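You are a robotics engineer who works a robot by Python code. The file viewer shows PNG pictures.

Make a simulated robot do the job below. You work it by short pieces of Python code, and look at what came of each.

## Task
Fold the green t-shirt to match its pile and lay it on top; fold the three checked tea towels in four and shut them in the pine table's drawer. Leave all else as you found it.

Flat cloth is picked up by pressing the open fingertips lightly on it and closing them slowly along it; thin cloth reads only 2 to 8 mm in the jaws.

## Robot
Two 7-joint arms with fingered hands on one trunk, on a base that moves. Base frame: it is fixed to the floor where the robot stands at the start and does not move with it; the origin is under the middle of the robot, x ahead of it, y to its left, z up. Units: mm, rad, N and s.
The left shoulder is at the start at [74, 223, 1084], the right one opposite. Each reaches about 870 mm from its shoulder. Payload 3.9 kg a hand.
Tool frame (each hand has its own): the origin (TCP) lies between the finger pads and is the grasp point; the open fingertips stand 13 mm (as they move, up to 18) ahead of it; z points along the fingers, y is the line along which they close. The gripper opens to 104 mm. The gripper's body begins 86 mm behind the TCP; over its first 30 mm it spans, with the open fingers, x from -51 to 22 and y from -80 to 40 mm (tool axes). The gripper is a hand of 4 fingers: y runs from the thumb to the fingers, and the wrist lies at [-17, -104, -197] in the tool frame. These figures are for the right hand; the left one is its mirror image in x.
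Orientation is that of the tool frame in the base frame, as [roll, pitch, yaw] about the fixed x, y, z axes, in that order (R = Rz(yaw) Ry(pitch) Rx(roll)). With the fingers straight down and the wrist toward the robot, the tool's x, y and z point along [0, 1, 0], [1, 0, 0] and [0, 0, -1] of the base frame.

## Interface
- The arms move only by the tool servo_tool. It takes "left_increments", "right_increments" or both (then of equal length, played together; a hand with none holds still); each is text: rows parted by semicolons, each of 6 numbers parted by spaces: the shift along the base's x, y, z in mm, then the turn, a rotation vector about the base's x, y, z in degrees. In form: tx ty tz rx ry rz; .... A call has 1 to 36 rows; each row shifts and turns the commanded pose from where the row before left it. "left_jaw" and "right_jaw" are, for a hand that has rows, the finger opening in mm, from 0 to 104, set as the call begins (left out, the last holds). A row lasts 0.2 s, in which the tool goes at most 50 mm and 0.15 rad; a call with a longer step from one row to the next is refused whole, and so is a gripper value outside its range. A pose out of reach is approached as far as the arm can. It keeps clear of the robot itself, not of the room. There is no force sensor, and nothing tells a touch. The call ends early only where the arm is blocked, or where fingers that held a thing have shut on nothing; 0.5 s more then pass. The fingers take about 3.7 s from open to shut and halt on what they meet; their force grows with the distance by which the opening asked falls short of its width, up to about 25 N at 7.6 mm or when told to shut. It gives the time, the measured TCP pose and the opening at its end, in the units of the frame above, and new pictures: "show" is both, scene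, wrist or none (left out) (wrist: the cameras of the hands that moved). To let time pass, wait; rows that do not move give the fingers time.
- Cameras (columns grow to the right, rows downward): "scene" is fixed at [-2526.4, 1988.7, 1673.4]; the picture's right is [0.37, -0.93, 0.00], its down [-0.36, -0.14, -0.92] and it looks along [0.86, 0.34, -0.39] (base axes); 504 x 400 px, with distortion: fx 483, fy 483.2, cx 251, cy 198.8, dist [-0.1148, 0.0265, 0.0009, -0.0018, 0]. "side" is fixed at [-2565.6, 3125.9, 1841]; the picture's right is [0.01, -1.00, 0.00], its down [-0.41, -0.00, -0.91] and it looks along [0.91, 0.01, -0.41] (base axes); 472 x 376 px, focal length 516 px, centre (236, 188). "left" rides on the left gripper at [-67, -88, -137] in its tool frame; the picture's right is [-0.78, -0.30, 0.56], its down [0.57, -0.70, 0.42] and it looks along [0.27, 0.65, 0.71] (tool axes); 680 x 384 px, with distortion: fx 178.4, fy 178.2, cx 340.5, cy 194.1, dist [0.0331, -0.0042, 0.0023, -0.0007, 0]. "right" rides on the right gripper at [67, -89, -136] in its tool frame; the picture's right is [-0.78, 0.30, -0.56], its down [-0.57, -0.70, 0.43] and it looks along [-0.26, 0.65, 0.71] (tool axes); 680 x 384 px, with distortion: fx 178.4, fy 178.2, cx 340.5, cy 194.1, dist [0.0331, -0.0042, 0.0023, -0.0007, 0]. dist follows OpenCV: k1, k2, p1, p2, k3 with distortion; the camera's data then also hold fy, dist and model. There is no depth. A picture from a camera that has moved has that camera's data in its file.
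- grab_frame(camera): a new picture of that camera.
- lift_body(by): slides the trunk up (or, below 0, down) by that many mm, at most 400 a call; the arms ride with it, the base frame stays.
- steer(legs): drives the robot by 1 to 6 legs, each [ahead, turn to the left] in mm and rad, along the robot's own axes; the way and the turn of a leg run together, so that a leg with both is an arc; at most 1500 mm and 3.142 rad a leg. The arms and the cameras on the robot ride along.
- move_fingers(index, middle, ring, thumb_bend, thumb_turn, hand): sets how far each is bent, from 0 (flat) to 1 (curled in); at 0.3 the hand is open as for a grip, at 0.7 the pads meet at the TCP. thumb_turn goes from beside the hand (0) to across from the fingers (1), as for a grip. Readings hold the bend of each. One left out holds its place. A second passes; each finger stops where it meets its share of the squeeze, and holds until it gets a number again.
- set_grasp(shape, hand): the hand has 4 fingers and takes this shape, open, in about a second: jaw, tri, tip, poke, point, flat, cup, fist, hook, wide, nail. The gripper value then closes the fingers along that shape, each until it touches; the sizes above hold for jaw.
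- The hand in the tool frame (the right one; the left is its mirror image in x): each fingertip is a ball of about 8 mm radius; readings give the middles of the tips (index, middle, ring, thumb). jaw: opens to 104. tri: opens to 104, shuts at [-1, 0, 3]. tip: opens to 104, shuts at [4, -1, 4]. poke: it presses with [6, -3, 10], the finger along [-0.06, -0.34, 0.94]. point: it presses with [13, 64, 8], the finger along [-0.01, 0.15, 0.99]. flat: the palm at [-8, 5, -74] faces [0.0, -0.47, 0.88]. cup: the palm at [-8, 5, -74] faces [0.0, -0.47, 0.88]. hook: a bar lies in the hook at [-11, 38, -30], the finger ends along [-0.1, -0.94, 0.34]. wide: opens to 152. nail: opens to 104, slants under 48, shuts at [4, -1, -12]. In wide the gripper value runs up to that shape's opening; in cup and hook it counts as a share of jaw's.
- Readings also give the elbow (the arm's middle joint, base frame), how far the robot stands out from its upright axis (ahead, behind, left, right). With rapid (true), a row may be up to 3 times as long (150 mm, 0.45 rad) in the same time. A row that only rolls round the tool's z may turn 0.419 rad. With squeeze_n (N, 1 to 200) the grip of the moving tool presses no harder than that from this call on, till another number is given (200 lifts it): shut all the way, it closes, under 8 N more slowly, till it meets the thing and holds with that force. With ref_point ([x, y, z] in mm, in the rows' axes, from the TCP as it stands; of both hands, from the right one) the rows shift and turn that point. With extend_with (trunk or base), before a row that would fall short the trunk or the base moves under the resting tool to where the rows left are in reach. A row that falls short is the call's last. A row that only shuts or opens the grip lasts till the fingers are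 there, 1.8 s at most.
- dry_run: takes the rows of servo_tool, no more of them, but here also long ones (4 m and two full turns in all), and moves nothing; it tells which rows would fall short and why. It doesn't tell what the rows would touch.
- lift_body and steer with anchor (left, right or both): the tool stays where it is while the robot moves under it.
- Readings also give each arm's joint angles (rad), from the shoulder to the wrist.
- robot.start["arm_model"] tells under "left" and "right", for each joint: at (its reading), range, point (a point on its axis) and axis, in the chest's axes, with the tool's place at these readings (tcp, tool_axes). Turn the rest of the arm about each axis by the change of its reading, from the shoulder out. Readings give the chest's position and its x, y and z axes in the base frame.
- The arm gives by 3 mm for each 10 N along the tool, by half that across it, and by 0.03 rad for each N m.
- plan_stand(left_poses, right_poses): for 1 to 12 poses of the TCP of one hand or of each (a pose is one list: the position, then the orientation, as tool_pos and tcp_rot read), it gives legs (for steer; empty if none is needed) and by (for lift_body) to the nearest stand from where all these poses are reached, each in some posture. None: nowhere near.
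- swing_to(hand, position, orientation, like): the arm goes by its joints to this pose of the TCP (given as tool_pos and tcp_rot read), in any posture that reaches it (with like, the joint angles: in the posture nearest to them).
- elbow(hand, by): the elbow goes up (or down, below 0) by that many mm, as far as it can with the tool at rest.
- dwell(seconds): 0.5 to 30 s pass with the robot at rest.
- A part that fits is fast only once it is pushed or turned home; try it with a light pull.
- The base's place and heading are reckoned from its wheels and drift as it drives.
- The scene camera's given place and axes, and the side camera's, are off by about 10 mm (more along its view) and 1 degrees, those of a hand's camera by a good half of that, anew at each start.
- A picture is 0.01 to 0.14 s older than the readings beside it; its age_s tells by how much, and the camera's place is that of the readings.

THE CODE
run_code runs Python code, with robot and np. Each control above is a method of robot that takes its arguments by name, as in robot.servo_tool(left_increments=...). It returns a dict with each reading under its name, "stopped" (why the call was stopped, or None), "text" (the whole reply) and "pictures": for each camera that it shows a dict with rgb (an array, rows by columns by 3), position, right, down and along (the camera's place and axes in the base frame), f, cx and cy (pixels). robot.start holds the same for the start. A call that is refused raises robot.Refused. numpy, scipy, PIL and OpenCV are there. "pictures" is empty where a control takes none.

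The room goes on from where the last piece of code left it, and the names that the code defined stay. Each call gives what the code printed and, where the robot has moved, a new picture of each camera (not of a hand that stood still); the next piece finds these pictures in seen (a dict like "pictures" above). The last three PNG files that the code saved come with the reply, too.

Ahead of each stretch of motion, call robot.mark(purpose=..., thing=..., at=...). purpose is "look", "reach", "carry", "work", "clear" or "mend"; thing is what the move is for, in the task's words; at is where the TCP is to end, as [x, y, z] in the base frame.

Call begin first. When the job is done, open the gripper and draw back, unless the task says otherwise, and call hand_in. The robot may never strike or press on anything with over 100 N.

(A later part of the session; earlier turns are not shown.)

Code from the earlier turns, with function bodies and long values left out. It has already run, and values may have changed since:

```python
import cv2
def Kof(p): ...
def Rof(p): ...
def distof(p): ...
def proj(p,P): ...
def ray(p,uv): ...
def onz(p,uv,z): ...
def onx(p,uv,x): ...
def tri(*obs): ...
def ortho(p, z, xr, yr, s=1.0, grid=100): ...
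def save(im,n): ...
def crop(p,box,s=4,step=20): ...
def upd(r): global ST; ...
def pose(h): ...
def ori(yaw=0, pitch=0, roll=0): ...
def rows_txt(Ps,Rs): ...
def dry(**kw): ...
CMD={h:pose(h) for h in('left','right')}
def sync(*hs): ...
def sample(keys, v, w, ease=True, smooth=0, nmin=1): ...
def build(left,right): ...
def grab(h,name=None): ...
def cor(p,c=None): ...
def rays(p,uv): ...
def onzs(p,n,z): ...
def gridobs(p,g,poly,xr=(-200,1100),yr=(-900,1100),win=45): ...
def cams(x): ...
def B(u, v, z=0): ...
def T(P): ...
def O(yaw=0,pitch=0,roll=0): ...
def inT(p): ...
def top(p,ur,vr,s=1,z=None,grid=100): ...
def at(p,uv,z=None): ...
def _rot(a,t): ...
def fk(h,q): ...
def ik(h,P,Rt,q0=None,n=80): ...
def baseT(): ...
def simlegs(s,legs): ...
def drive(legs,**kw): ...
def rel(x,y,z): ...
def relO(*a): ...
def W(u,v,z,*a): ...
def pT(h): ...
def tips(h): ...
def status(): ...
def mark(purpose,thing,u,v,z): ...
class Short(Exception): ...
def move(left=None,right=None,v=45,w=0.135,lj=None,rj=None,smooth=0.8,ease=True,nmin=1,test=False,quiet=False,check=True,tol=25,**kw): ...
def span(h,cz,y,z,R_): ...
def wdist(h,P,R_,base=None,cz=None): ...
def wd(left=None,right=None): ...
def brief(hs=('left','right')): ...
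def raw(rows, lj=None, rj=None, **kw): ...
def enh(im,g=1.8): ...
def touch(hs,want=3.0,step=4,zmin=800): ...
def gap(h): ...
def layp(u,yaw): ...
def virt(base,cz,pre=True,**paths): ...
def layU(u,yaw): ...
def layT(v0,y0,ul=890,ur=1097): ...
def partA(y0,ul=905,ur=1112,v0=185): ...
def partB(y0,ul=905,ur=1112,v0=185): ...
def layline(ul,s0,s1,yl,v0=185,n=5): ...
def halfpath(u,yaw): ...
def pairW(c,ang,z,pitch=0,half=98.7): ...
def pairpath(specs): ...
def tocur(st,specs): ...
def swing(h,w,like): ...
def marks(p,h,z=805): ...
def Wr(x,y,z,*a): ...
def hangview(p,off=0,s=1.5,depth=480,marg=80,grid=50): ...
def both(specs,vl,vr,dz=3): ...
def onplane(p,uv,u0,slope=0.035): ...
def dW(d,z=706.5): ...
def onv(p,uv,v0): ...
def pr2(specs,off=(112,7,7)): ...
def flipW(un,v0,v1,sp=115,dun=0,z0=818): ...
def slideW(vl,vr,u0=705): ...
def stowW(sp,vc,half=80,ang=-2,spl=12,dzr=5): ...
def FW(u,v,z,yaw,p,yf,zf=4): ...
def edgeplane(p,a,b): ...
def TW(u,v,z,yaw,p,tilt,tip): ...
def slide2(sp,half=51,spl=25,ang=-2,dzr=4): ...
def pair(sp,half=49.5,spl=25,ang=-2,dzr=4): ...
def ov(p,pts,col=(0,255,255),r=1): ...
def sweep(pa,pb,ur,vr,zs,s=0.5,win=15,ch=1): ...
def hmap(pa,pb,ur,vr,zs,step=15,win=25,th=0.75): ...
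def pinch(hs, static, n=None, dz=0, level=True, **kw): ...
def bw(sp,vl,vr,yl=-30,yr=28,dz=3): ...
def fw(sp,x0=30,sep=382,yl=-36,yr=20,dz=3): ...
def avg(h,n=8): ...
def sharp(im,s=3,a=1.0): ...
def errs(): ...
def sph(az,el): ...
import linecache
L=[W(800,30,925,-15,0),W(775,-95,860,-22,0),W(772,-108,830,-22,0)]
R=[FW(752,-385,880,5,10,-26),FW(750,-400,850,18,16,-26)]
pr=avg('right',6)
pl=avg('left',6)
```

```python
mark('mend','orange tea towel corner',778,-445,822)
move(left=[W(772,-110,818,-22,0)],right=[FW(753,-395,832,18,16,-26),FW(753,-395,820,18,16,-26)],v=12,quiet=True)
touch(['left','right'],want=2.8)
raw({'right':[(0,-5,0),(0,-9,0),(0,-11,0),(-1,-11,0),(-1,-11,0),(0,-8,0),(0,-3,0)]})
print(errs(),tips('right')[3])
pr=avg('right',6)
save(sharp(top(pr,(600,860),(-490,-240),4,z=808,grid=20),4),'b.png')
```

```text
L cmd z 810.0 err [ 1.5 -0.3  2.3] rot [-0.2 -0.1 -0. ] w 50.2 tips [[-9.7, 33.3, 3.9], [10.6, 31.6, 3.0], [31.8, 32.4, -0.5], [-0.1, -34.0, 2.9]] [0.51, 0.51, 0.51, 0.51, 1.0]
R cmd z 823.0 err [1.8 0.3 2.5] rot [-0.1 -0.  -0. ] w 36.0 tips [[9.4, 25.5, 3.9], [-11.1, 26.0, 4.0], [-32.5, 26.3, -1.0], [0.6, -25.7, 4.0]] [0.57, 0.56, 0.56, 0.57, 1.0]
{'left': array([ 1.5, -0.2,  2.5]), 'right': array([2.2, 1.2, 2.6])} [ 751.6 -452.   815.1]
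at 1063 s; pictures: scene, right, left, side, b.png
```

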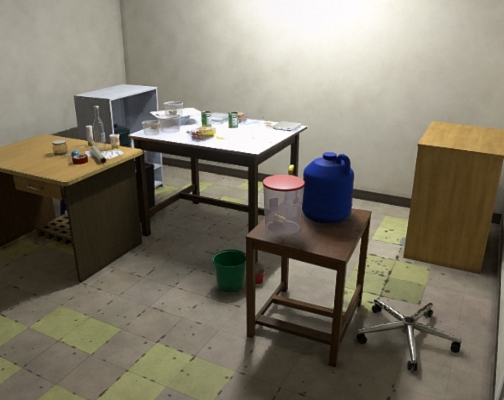

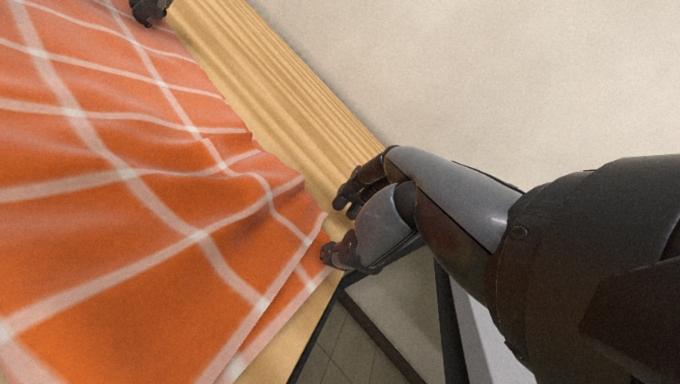

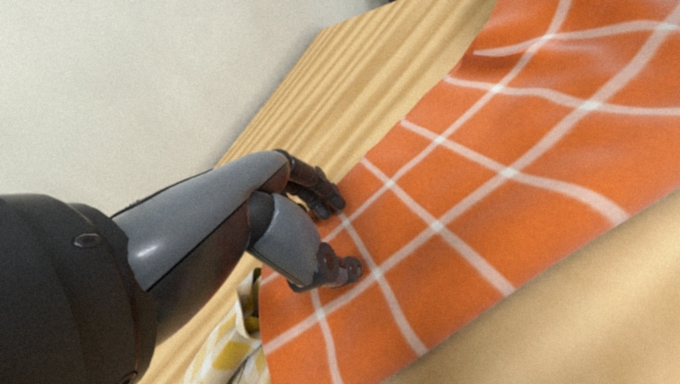

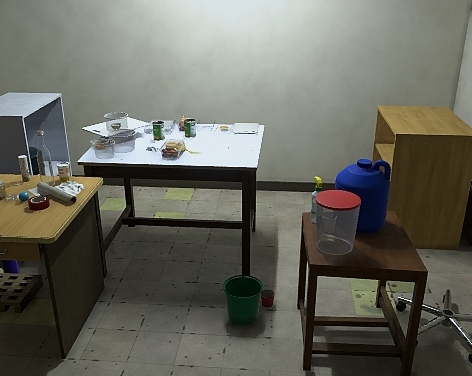

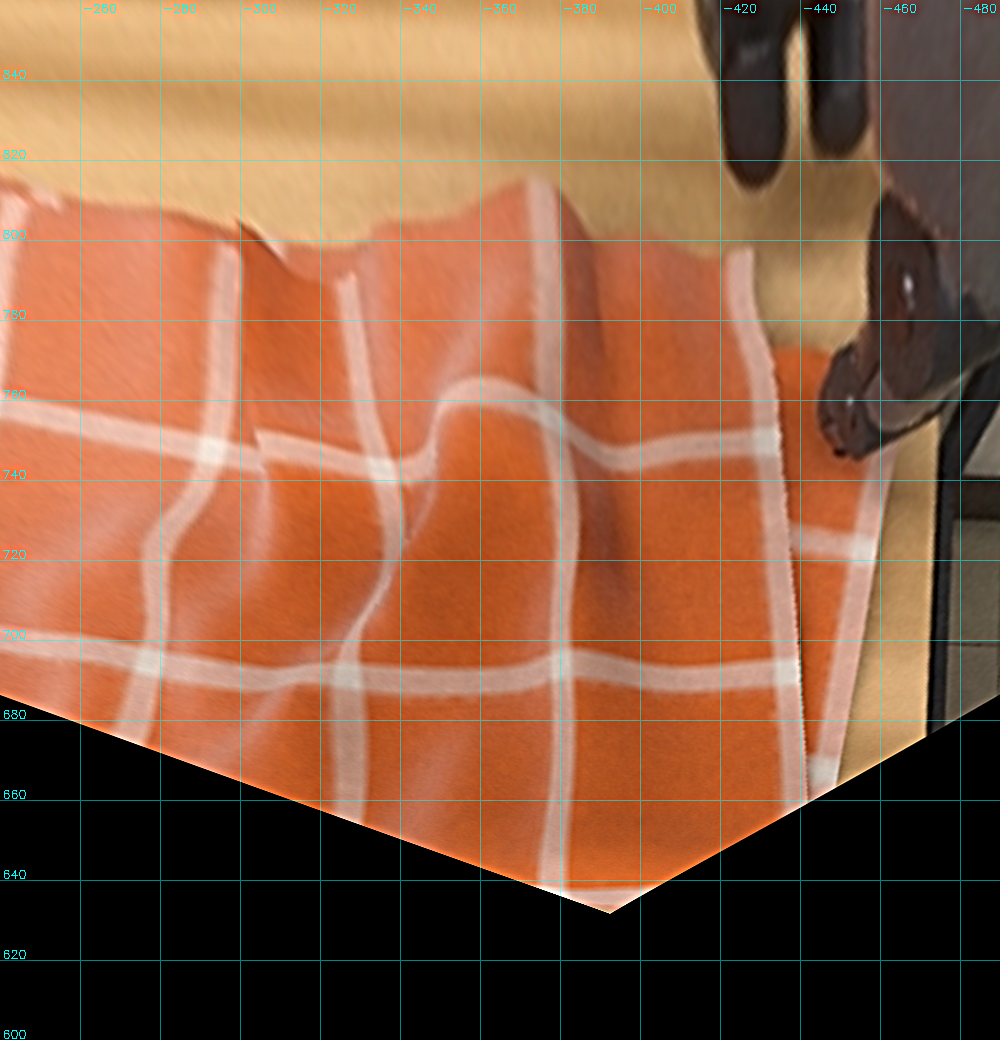

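```python
mark('mend','orange tea towel corner',785,-445,824)
move(right=[FW(753,-452,832,18,16,-26),FW(768,-432,840,18,16,-26),FW(776,-416,832,18,16,-26),FW(776,-416,821,18,16,-26)],v=14,quiet=True)
touch(['right'],want=2.2)
raw({'right':[(-2,-5,0),(-4,-9,0),(-5,-10,0),(-4,-9,0),(-2,-4,0)]})
print(errs(),tips('right')[3])
raw({'right':[(0,0,6),(0,0,12),(0,2,16)]})
pr=avg('right',6)
save(sharp(top(pr,(600,860),(-490,-240),4,z=808,grid=20),4),'b.png')
```

```text
R cmd z 824.0 err [ 1.  -0.6  2.6] rot [ 0. -0. -0.] w 37.1 tips [[9.4, 25.5, 3.9], [-11.1, 26.0, 4.0], [-32.5, 26.3, -1.0], [-0.3, -26.6, 2.8]] [0.57, 0.56, 0.56, 0.56, 1.0]
{'left': array([ 1.4, -0.8,  2.6]), 'right': array([3. , 0.6, 2.3])} [ 761.3 -453.   816.2]
at 1069 s; pictures: scene, right, side, b.png
```

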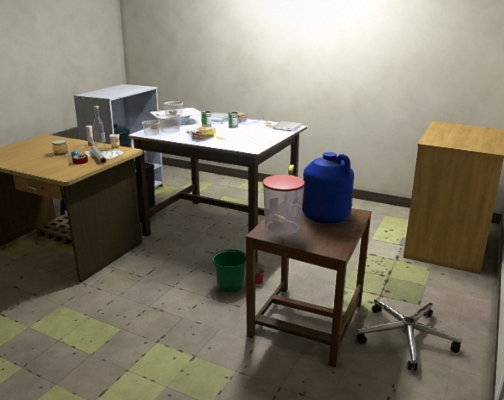

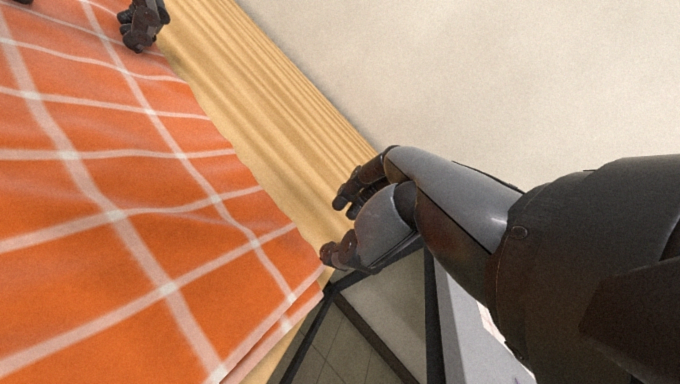

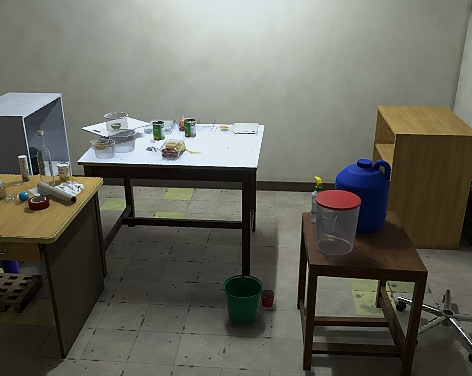

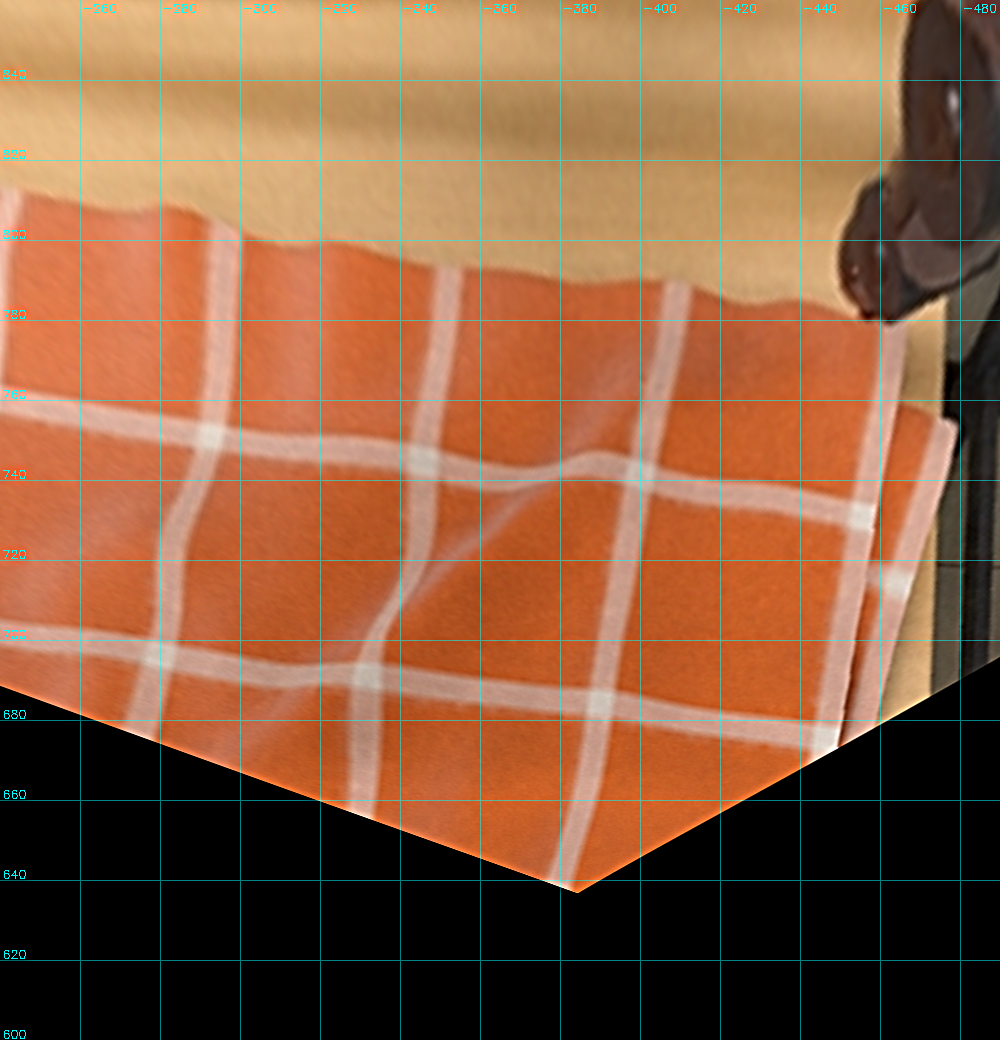

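```python
mark('work','orange tea towel',810,-335,820)
move(right=[W(745,-410,850,8,6),W(710,-378,836,0,0),W(709,-377,824,0,0)],rj=50,v=18,quiet=True)
touch(['right','left'],want=2.5)
zl,zr=CMD['left'][0][2],CMD['right'][0][2]
# rigid motion: rotate by +6 deg about the left hand, shift (+68,+42)
def rig(P,t):
    c=np.array([772,-110.]); a=np.radians(6*t); Rm=np.array([[np.cos(a),-np.sin(a)],[np.sin(a),np.cos(a)]])
    return c+Rm@(np.array(P)-c)+t*np.array([80,42.])
move(left=[W(*rig((772,-110),t),zl,-22+6*t,0) for t in (.5,1)],right=[W(*rig((709,-377),t),zr,6*t,0) for t in (.5,1)],v=14)
print(errs())
pr=avg('right',4); pl=avg('left',4)
save(np.vstack([top(p,(620,970),(-490,260),1.5,z=808,grid=50) for p in (pl,pr)]),'c.png')
```

```text
R cmd z 816.0 err [ 2.2 -0.5  1.6] rot [-0.1 -0.3 -0.2] w 48.4 tips [[10.9, 31.8, 4.2], [-11.5, 32.7, 3.8], [-31.6, 33.2, 1.1], [-0.3, -34.6, 2.9]] [0.51, 0.51, 0.51, 0.53, 1.0]
L cmd z 810.0 err [ 1.1 -0.8  2.9] rot [-0.2 -0.1 -0. ] w 49.9 tips [[-9.7, 33.5, 4.3], [11.1, 33.3, 3.7], [31.8, 32.4, -0.5], [1.3, -34.2, 2.6]] [0.51, 0.51, 0.51, 0.5, 1.0]
L T [852.6 -68.7 812.8] err [ 0.6 -0.7  2.8] rerr 0.5 w 50.5 elb [ 537.  250. 1018.] q [1.08, 0.26, -1.13, 1.17, 0.55, -1.08, 0.99]
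   tips [[-9.7, 33.5, 4.3], [11.1, 33.3, 3.7], [31.8, 32.4, -0.5], [-1.0, -34.0, 2.9]]
R T [ 818.7 -341.2  819. ] err [ 1.4 -1.1  3. ] rerr 0.5 w 49.9 elb [ 369. -365.  969.] q [0.48, 0.78, -0.31, 1.49, 0.78, -1.1, 0.15]
   tips [[9.2, 33.3, 4.0], [-11.5, 32.7, 3.8], [-31.6, 33.2, 1.1], [0.2, -33.0, 2.6]]
t 1075.1 baseT [173.7  56.2] -4.4 chest z 1139.6
{'left': array([ 0.6, -0.7,  2.8]), 'right': array([ 1.4, -1.1,  3. ])}
at 1075 s; pictures: scene, right, left, side, c.png
```

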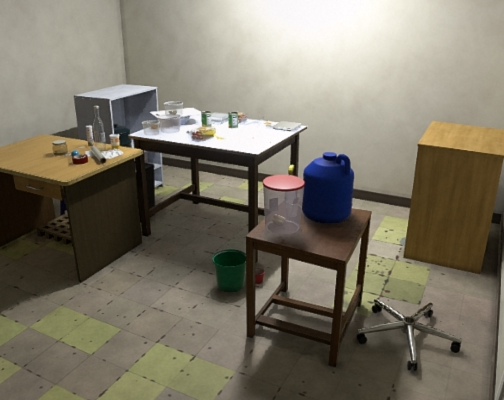

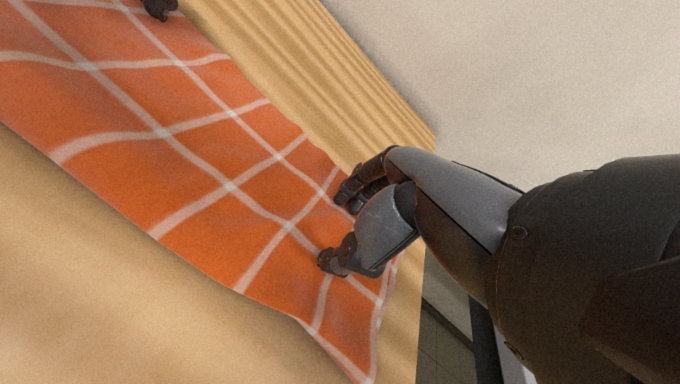

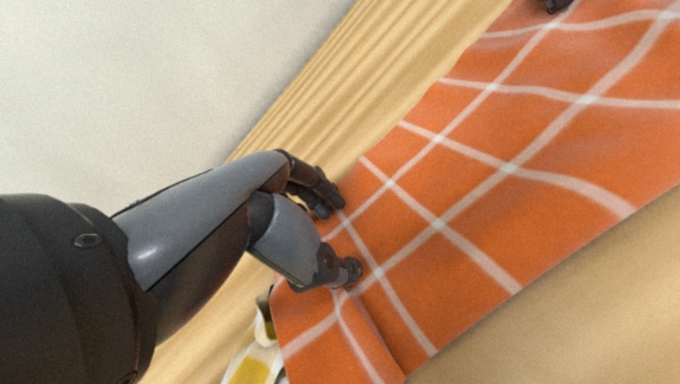

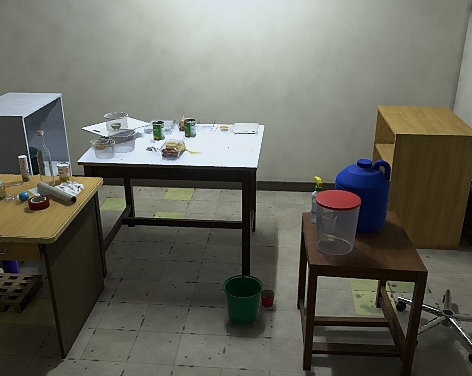

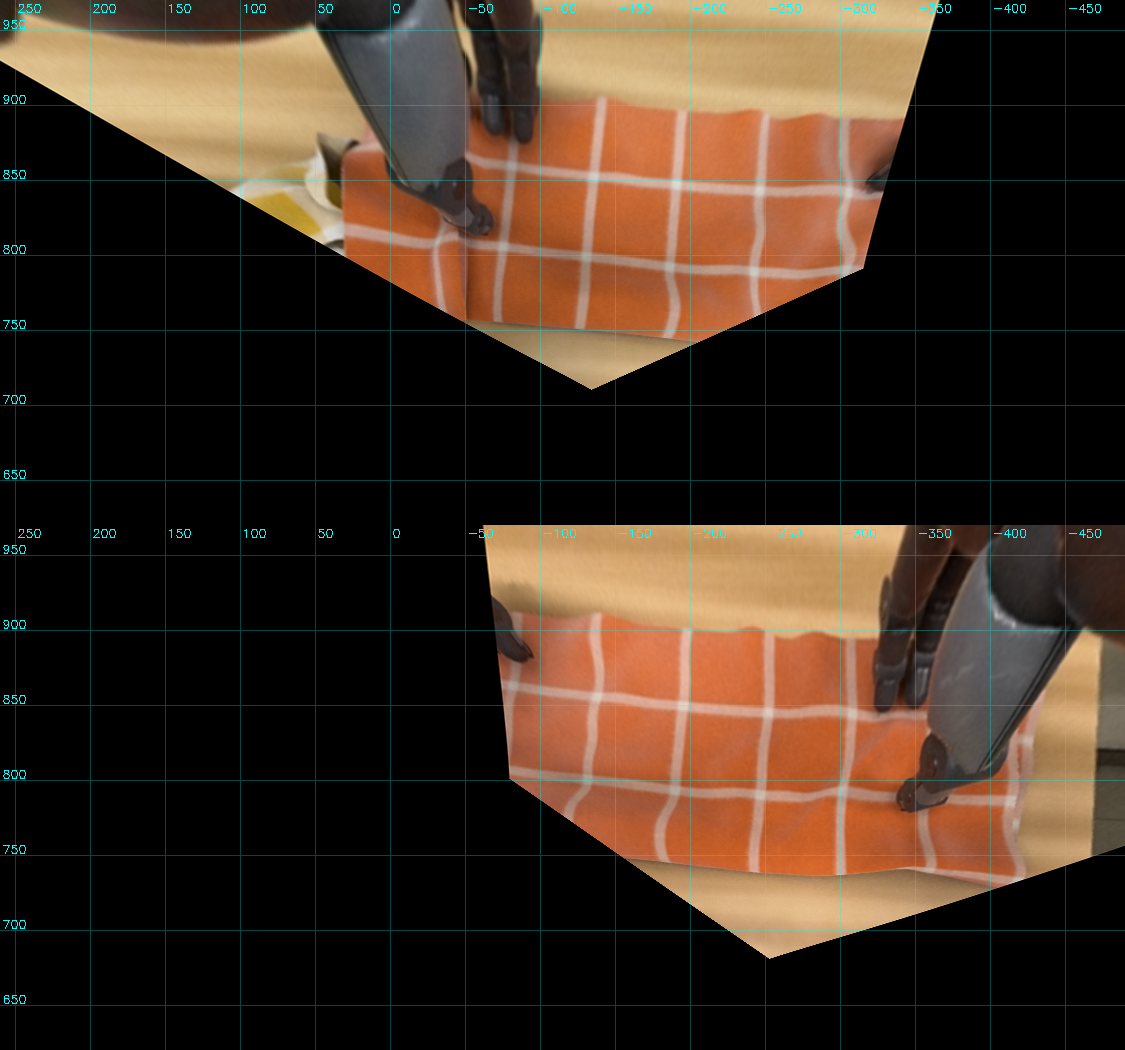

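```python
mark('reach','yellow tea towel',800,260,990)
move(left=[W(852,-68,835,-16,0),W(850,-40,900,-15,0),W(830,110,975,-12,0),W(810,250,990,-8,0)],v=38,quiet=True)
pl=avg('left',6)
save(cv2.resize(pl['rgb'],None,fx=2,fy=2,interpolation=cv2.INTER_CUBIC),'a.png')
save(sharp(top(pl,(600,980),(-150,560),1.9,z=810,grid=50),4),'b.png'); status()
```

```text
L T [810.6 250.5 989.5] err [ 0.6  0.5 -0.5] rerr 0.3 w 49.6 elb [ 450.  494. 1080.] q [0.75, 1.14, -0.57, 1.99, 0.95, -1.35, 0.79]
   tips [[-9.7, 33.5, 4.3], [11.1, 33.3, 3.7], [31.8, 32.4, -0.5], [-0.3, -32.9, 3.3]]
R T [ 820.1 -340.2  819.6] err [ 2.9 -0.1  3.6] rerr 0.5 w 49.6 elb [ 368. -364.  969.] q [0.48, 0.77, -0.31, 1.49, 0.78, -1.1, 0.15]
   tips [[10.2, 31.6, 5.6], [-11.5, 32.7, 3.8], [-31.6, 33.2, 1.1], [-0.5, -33.6, 2.3]]
t 1078.3 baseT [173.7  56.2] -4.4 chest z 1140.0
at 1078 s; pictures: scene, left, side, a.png, b.png
```

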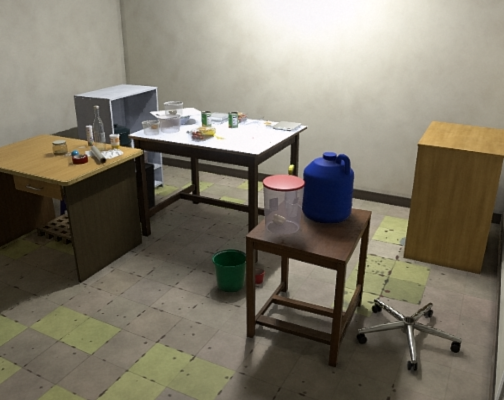

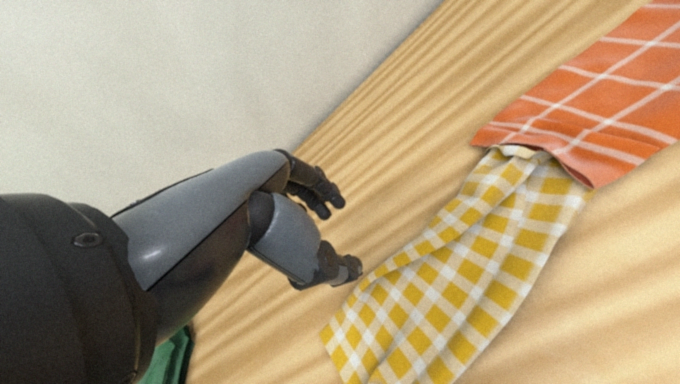

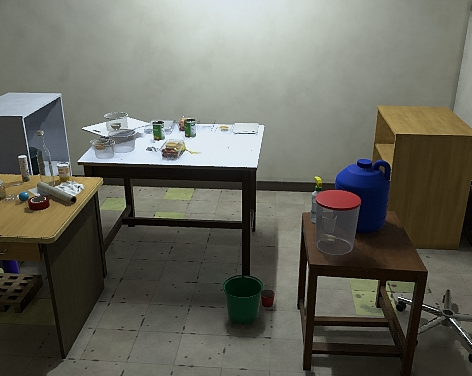

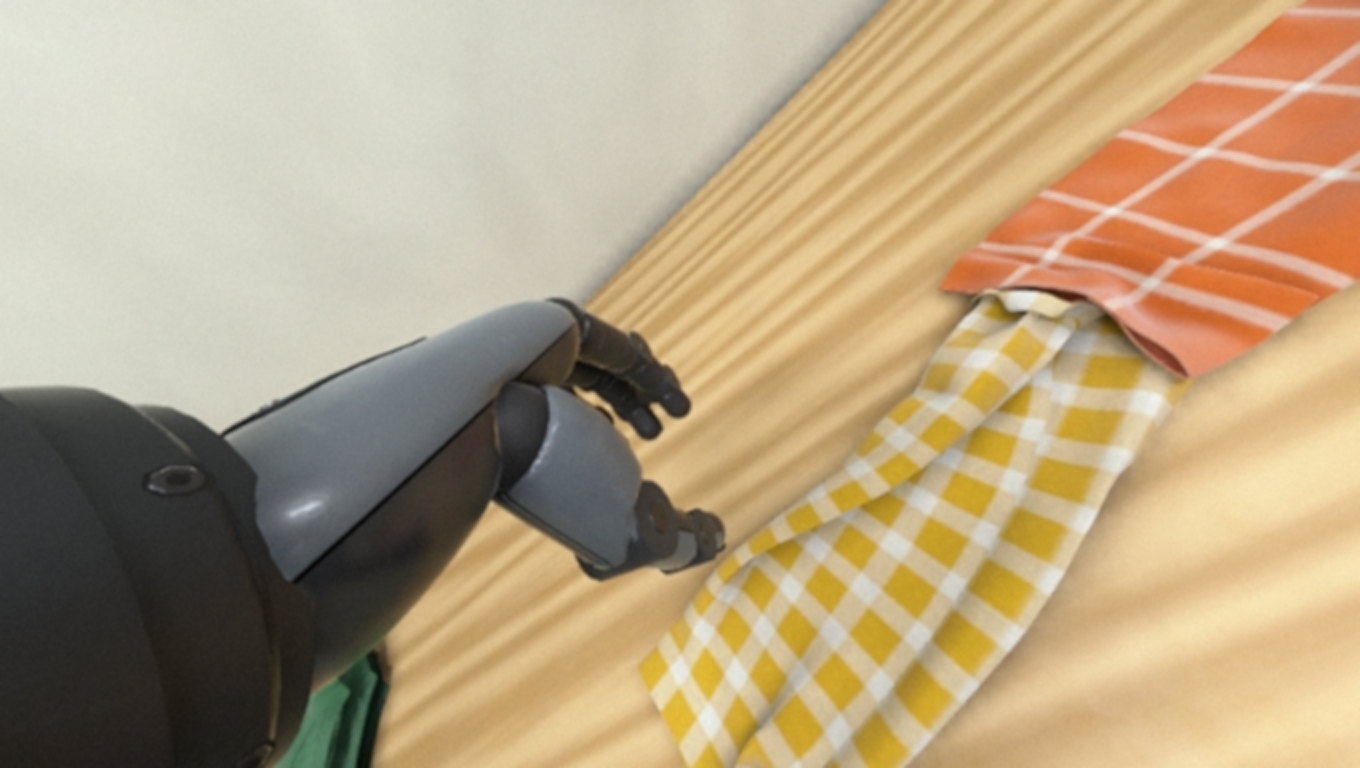

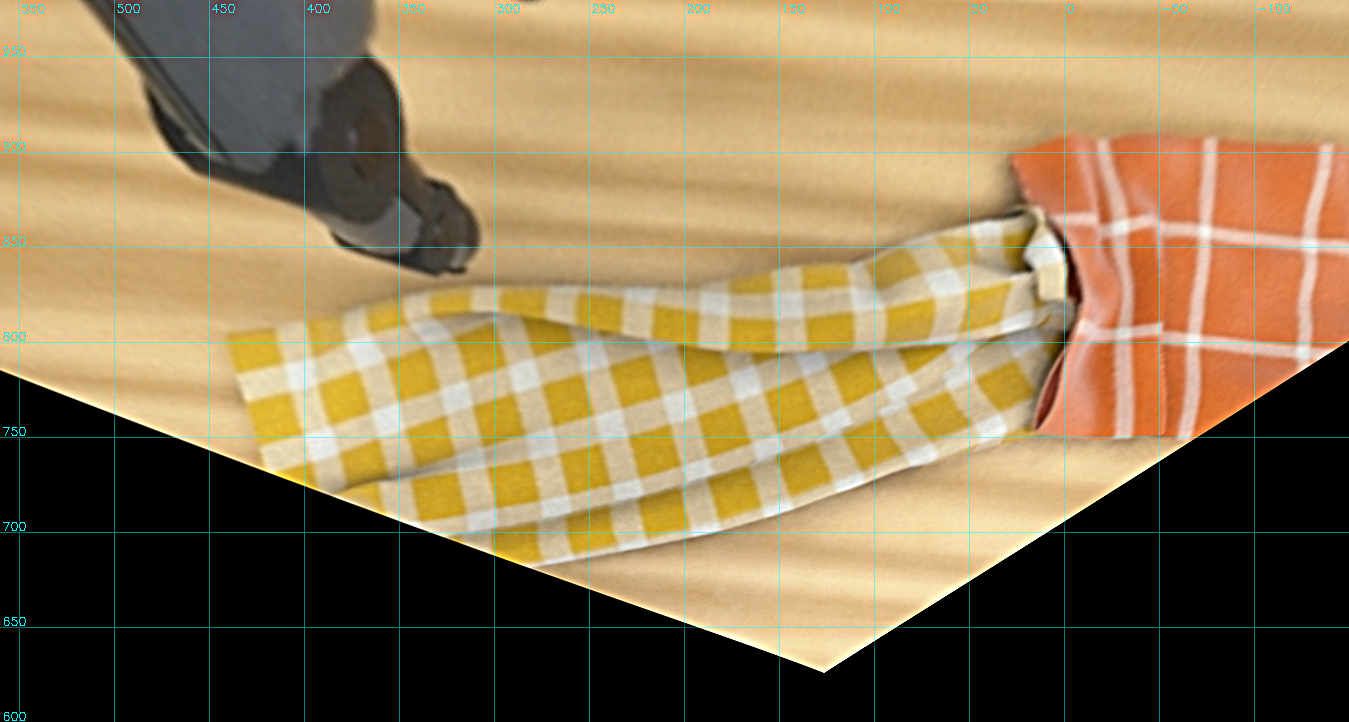

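```python
mark('mend','yellow tea towel',762,392,830)
move(left=[W(785,350,915,4,0),W(764,390,850,12,0),W(762,392,832,13,0)],lj=40,v=32,quiet=True)
pl=avg('left',4)
save(sharp(crop(marks(pl,'left'),(240,150,480,384),4),4),'a.png'); status()
```

```text
L T [763.5 391.2 831.5] err [ 1.5 -0.8 -0.5] rerr 0.2 w 39.1 elb [ 345.  539. 1055.] q [0.2, 1.29, -0.5, 2.0, 0.63, -1.07, 1.11]
   tips [[-9.1, 28.3, 3.6], [11.3, 29.0, 4.5], [32.1, 28.6, 0.1], [0.1, -29.6, 3.2]]
R T [ 819.8 -340.2  819.4] err [ 2.6 -0.1  3.4] rerr 0.4 w 49.9 elb [ 369. -364.  970.] q [0.48, 0.77, -0.31, 1.49, 0.78, -1.1, 0.15]
   tips [[9.9, 32.6, 3.5], [-11.5, 32.7, 3.8], [-31.6, 33.2, 1.1], [-0.5, -33.6, 2.3]]
t 1081.2 baseT [173.7  56.2] -4.4 chest z 1140.5
at 1081 s; pictures: scene, left, side, a.png
```

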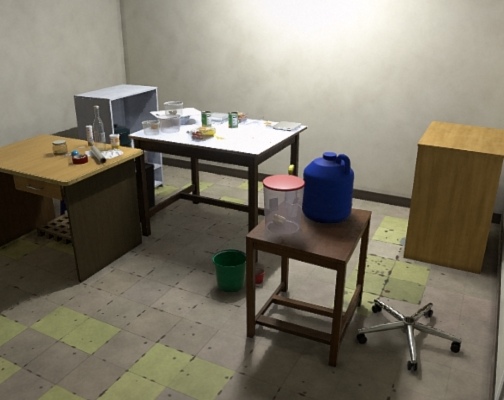

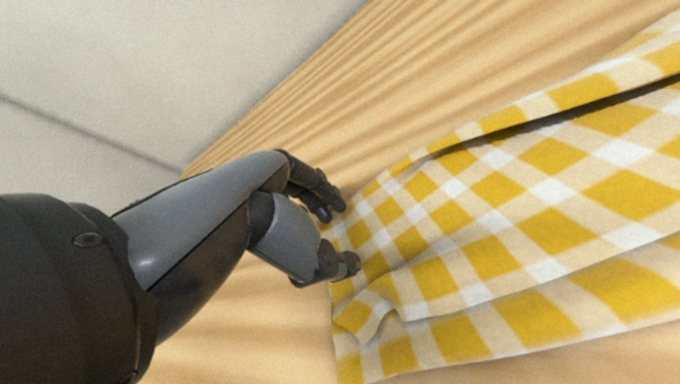

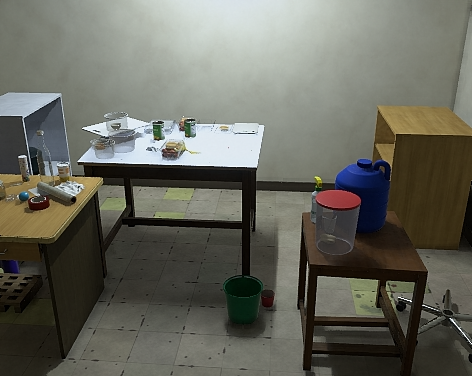

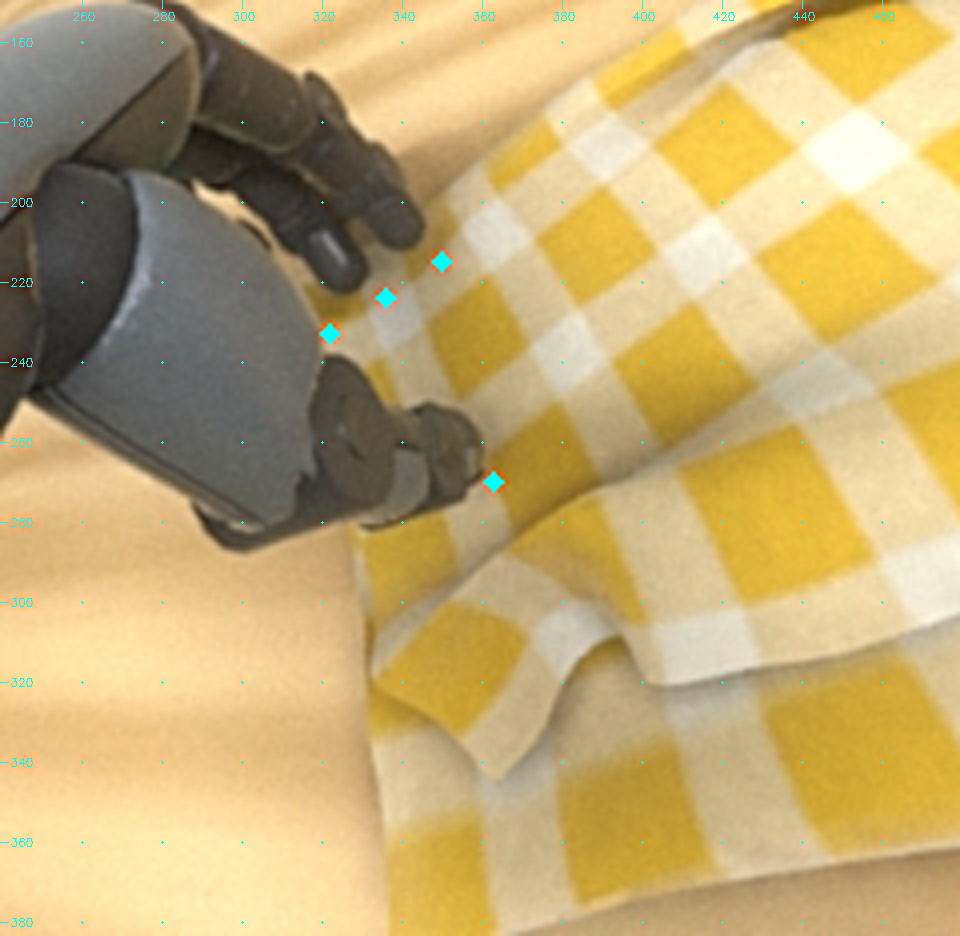

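```python
mark('mend','yellow tea towel',785,452,812)
move(left=[W(763,390,816,13,0)],v=12,quiet=True)
touch(['left'],want=2.5)
z=CMD['left'][0][2]
move(left=[W(768,418,z,8,0),W(778,446,z,2,0)],v=12,quiet=True)
print(errs())
pl=avg('left',3); pr=avg('right',3)
save(np.vstack([top(p,(620,970),(-300,560),1.5,z=808,grid=50) for p in (pl,pr)]),'c.png')
```

```text
L cmd z 812.0 err [ 2.2 -0.4  2.9] rot [-0.2 -0.2  0.1] w 40.6 tips [[-9.1, 28.3, 3.6], [11.8, 27.5, 4.2], [32.1, 28.6, 0.1], [0.1, -29.6, 3.2]] [0.54, 0.55, 0.54, 0.53, 1.0]
{'left': array([ 2.3, -2.6,  2.9]), 'right': array([ 2.2, -0.3,  3.1])}
at 1085 s; pictures: scene, left, side, c.png
```

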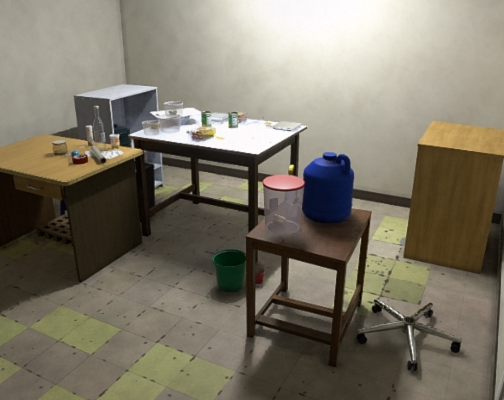

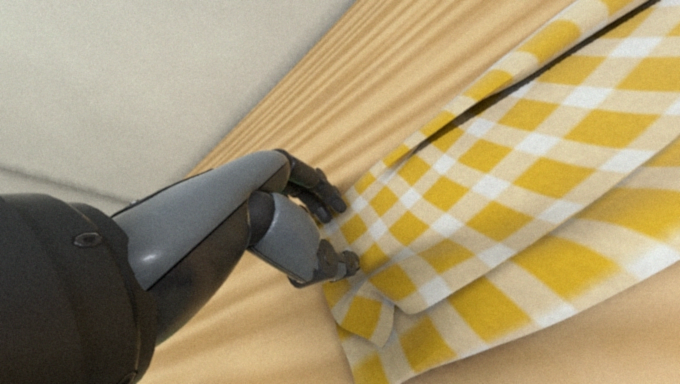

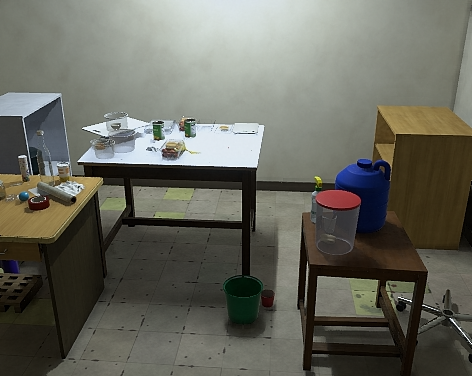

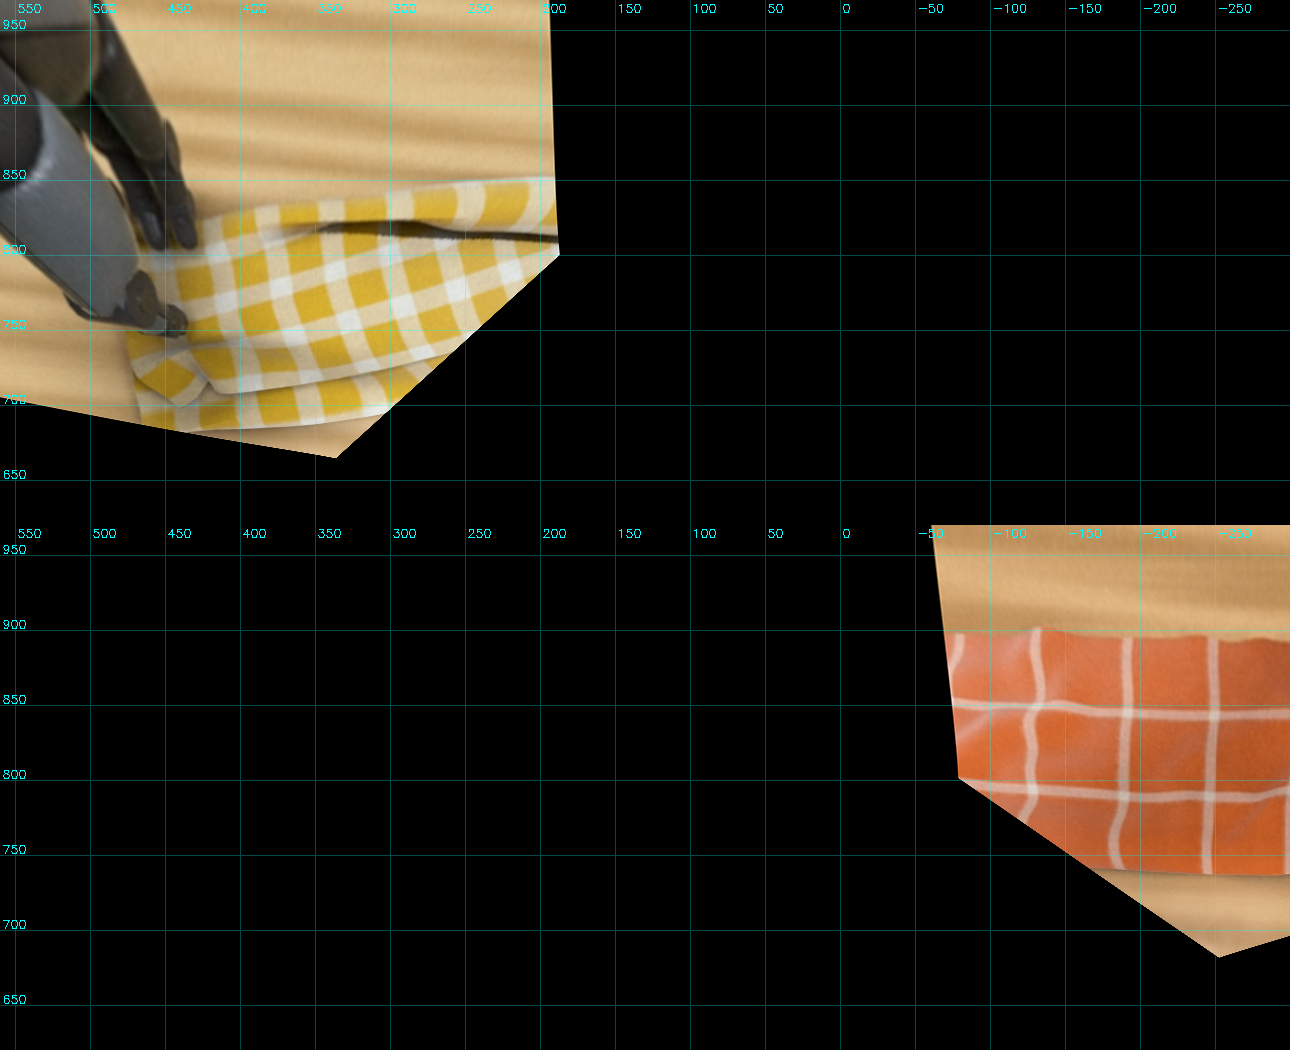

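```python
mark('reach','joined ends of the yellow and orange tea towels',830,-90,930)
raw({'left':[(0,-2,0)],'right':[(0,0,6)]})
move(right=[W(818,-338,850,6,0),W(820,-260,910,10,0),W(825,-130,935,15,0),W(828,-80,935,18,0)],v=36,quiet=True)
pr=avg('right',6)
save(cv2.resize(pr['rgb'],None,fx=2,fy=2,interpolation=cv2.INTER_CUBIC),'a.png')
save(sharp(top(pr,(650,960),(-200,330),2.4,z=810,grid=50),4),'b.png'); status()
```

```text
L T [780.5 443.  814.9] err [ 2.5 -1.   2.9] rerr 0.2 w 40.6 elb [ 342.  545. 1076.] q [0.21, 1.37, -0.52, 1.84, 0.84, -0.8, 0.77]
   tips [[-9.1, 28.3, 3.6], [10.4, 28.0, 4.5], [32.1, 28.6, 0.1], [0.1, -29.6, 3.2]]
R T [830.  -79.9 934.4] err [ 2.   0.1 -0.6] rerr 0.4 w 50.2 elb [ 457. -287.  989.] q [0.8, 0.53, -0.56, 1.68, 0.65, -1.41, 0.43]
   tips [[9.3, 33.0, 3.7], [-11.5, 32.7, 3.8], [-31.6, 33.2, 1.1], [0.0, -34.1, 3.5]]
t 1088.8 baseT [173.7  56.2] -4.4 chest z 1140.7
at 1089 s; pictures: scene, right, side, a.png, b.png
```

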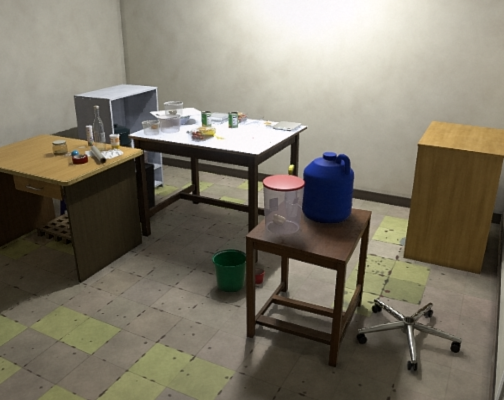

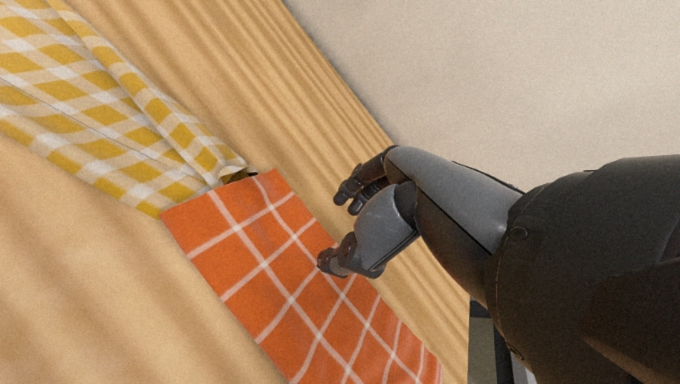

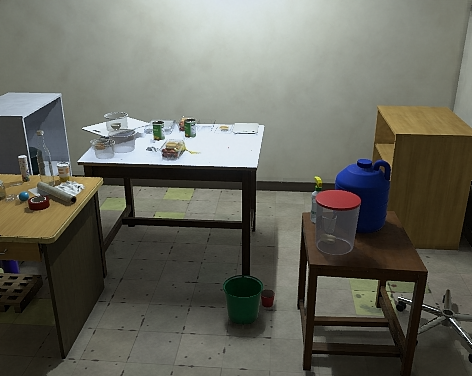

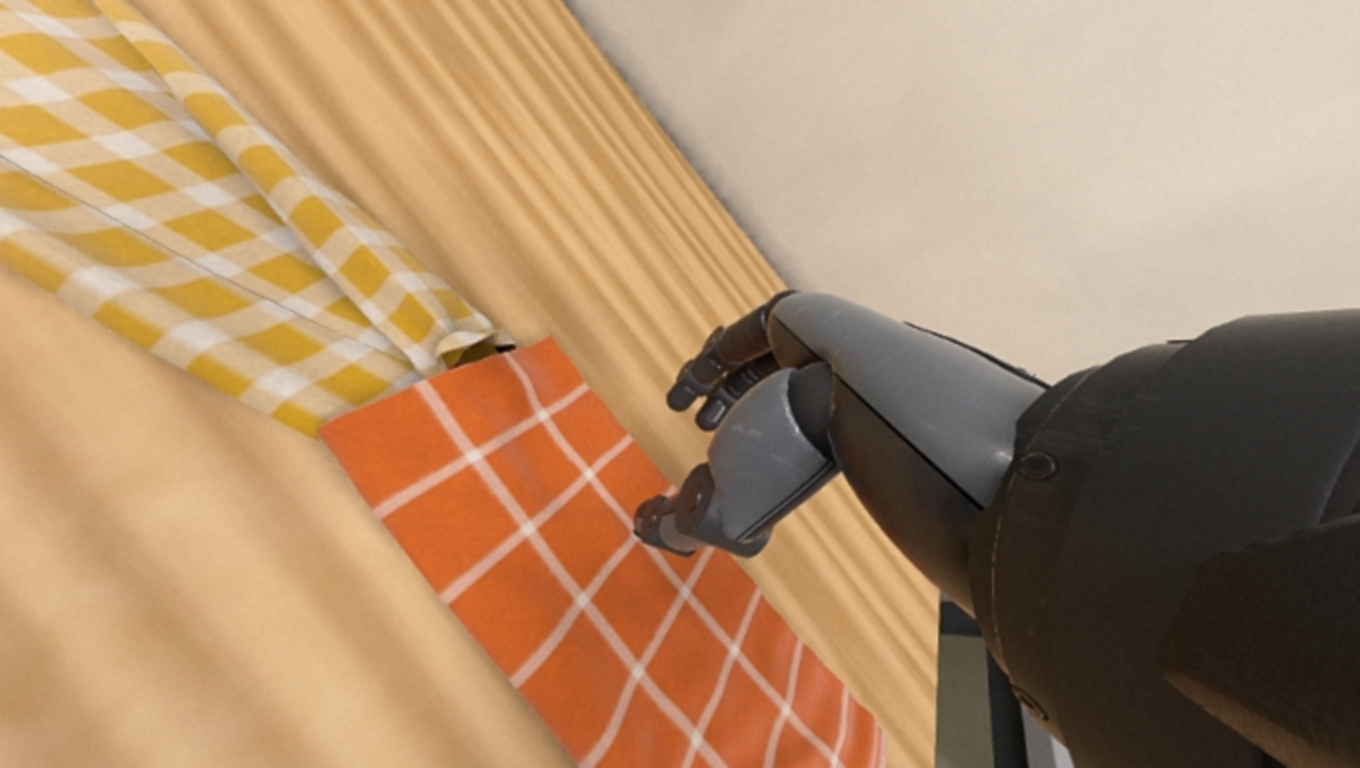

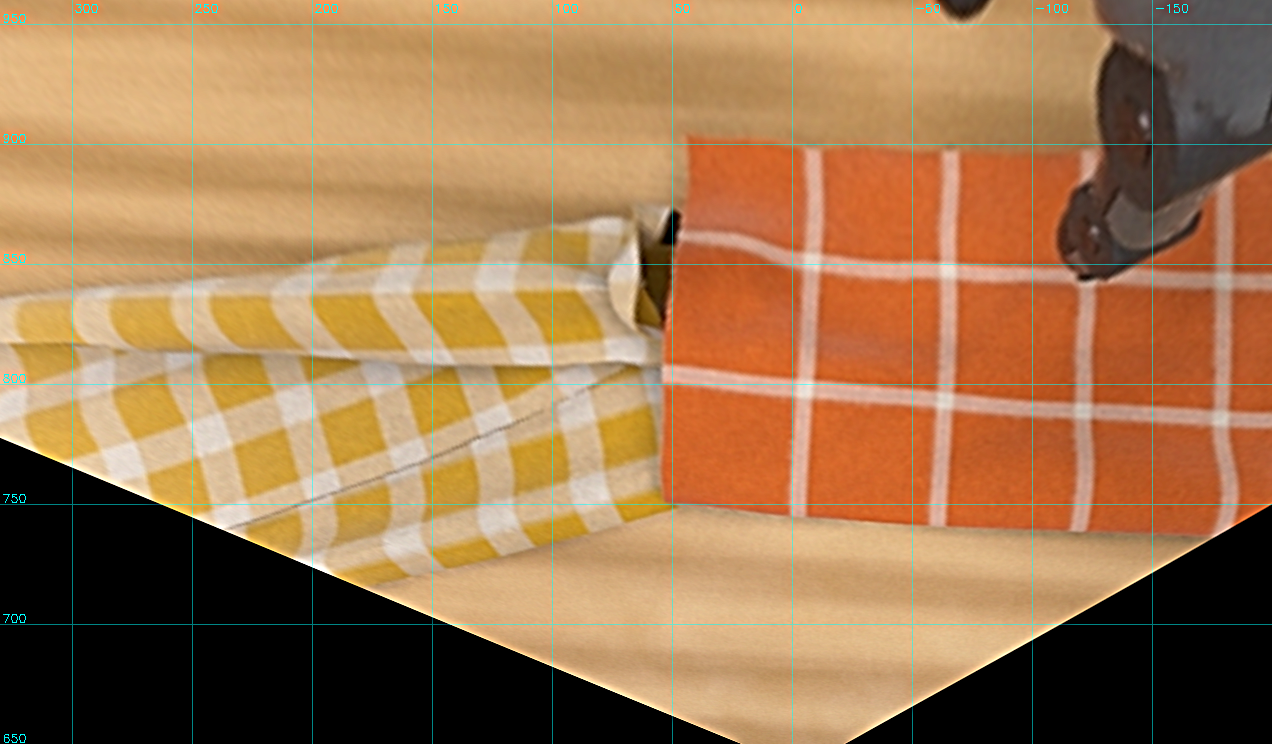

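```python
mark('mend','yellow tea towel',828,125,850)
L=[W(780,443,840,2,0),W(790,380,895,-4,6),FW(790,200,890,-15,18,-33),FW(796,135,850,-20,26,-33)]
R=[W(826,-60,915,20,0),W(826,-30,885,22,0),W(825,-8,850,24,0),W(825,-4,832,24,0)]
move(left=L,right=R,lj=50,v=34,quiet=True)
pl=avg('left',4); pr=avg('right',4)
save(sharp(crop(marks(pl,'left',812),(240,120,520,384),3.5),4),'a.png')
save(sharp(top(pr,(650,960),(-100,330),2.4,z=810,grid=50),4),'b.png'); status(); print(tips('left'))
```

```text
L T [824.3 124.5 867.1] err [ 2.1 -1.  -1. ] rerr 0.3 w 50.5 elb [415. 446. 960.] q [0.44, 0.8, -0.77, 1.91, 0.07, -0.78, 0.96]
   tips [[-9.8, 32.7, 4.5], [11.4, 33.0, 4.4], [32.0, 32.1, 0.2], [0.5, -34.6, 2.6]]
R T [826.   -4.  831.5] err [ 1.   0.  -0.5] rerr 0.4 w 50.2 elb [ 450. -248.  958.] q [0.75, 0.38, -0.73, 1.52, 0.54, -1.2, 0.42]
   tips [[9.3, 33.0, 3.7], [-11.5, 32.7, 3.8], [-31.6, 33.2, 1.1], [0.0, -34.1, 3.5]]
t 1092.6 baseT [173.7  56.2] -4.4 chest z 1140.1
[[850.4 104.5 877.3]
 [857.9 124.3 877.5]
 [862.5 144.6 880.8]
 [796.3 135.2 849.7]]
at 1093 s; pictures: scene, right, left, side, a.png, b.png
```

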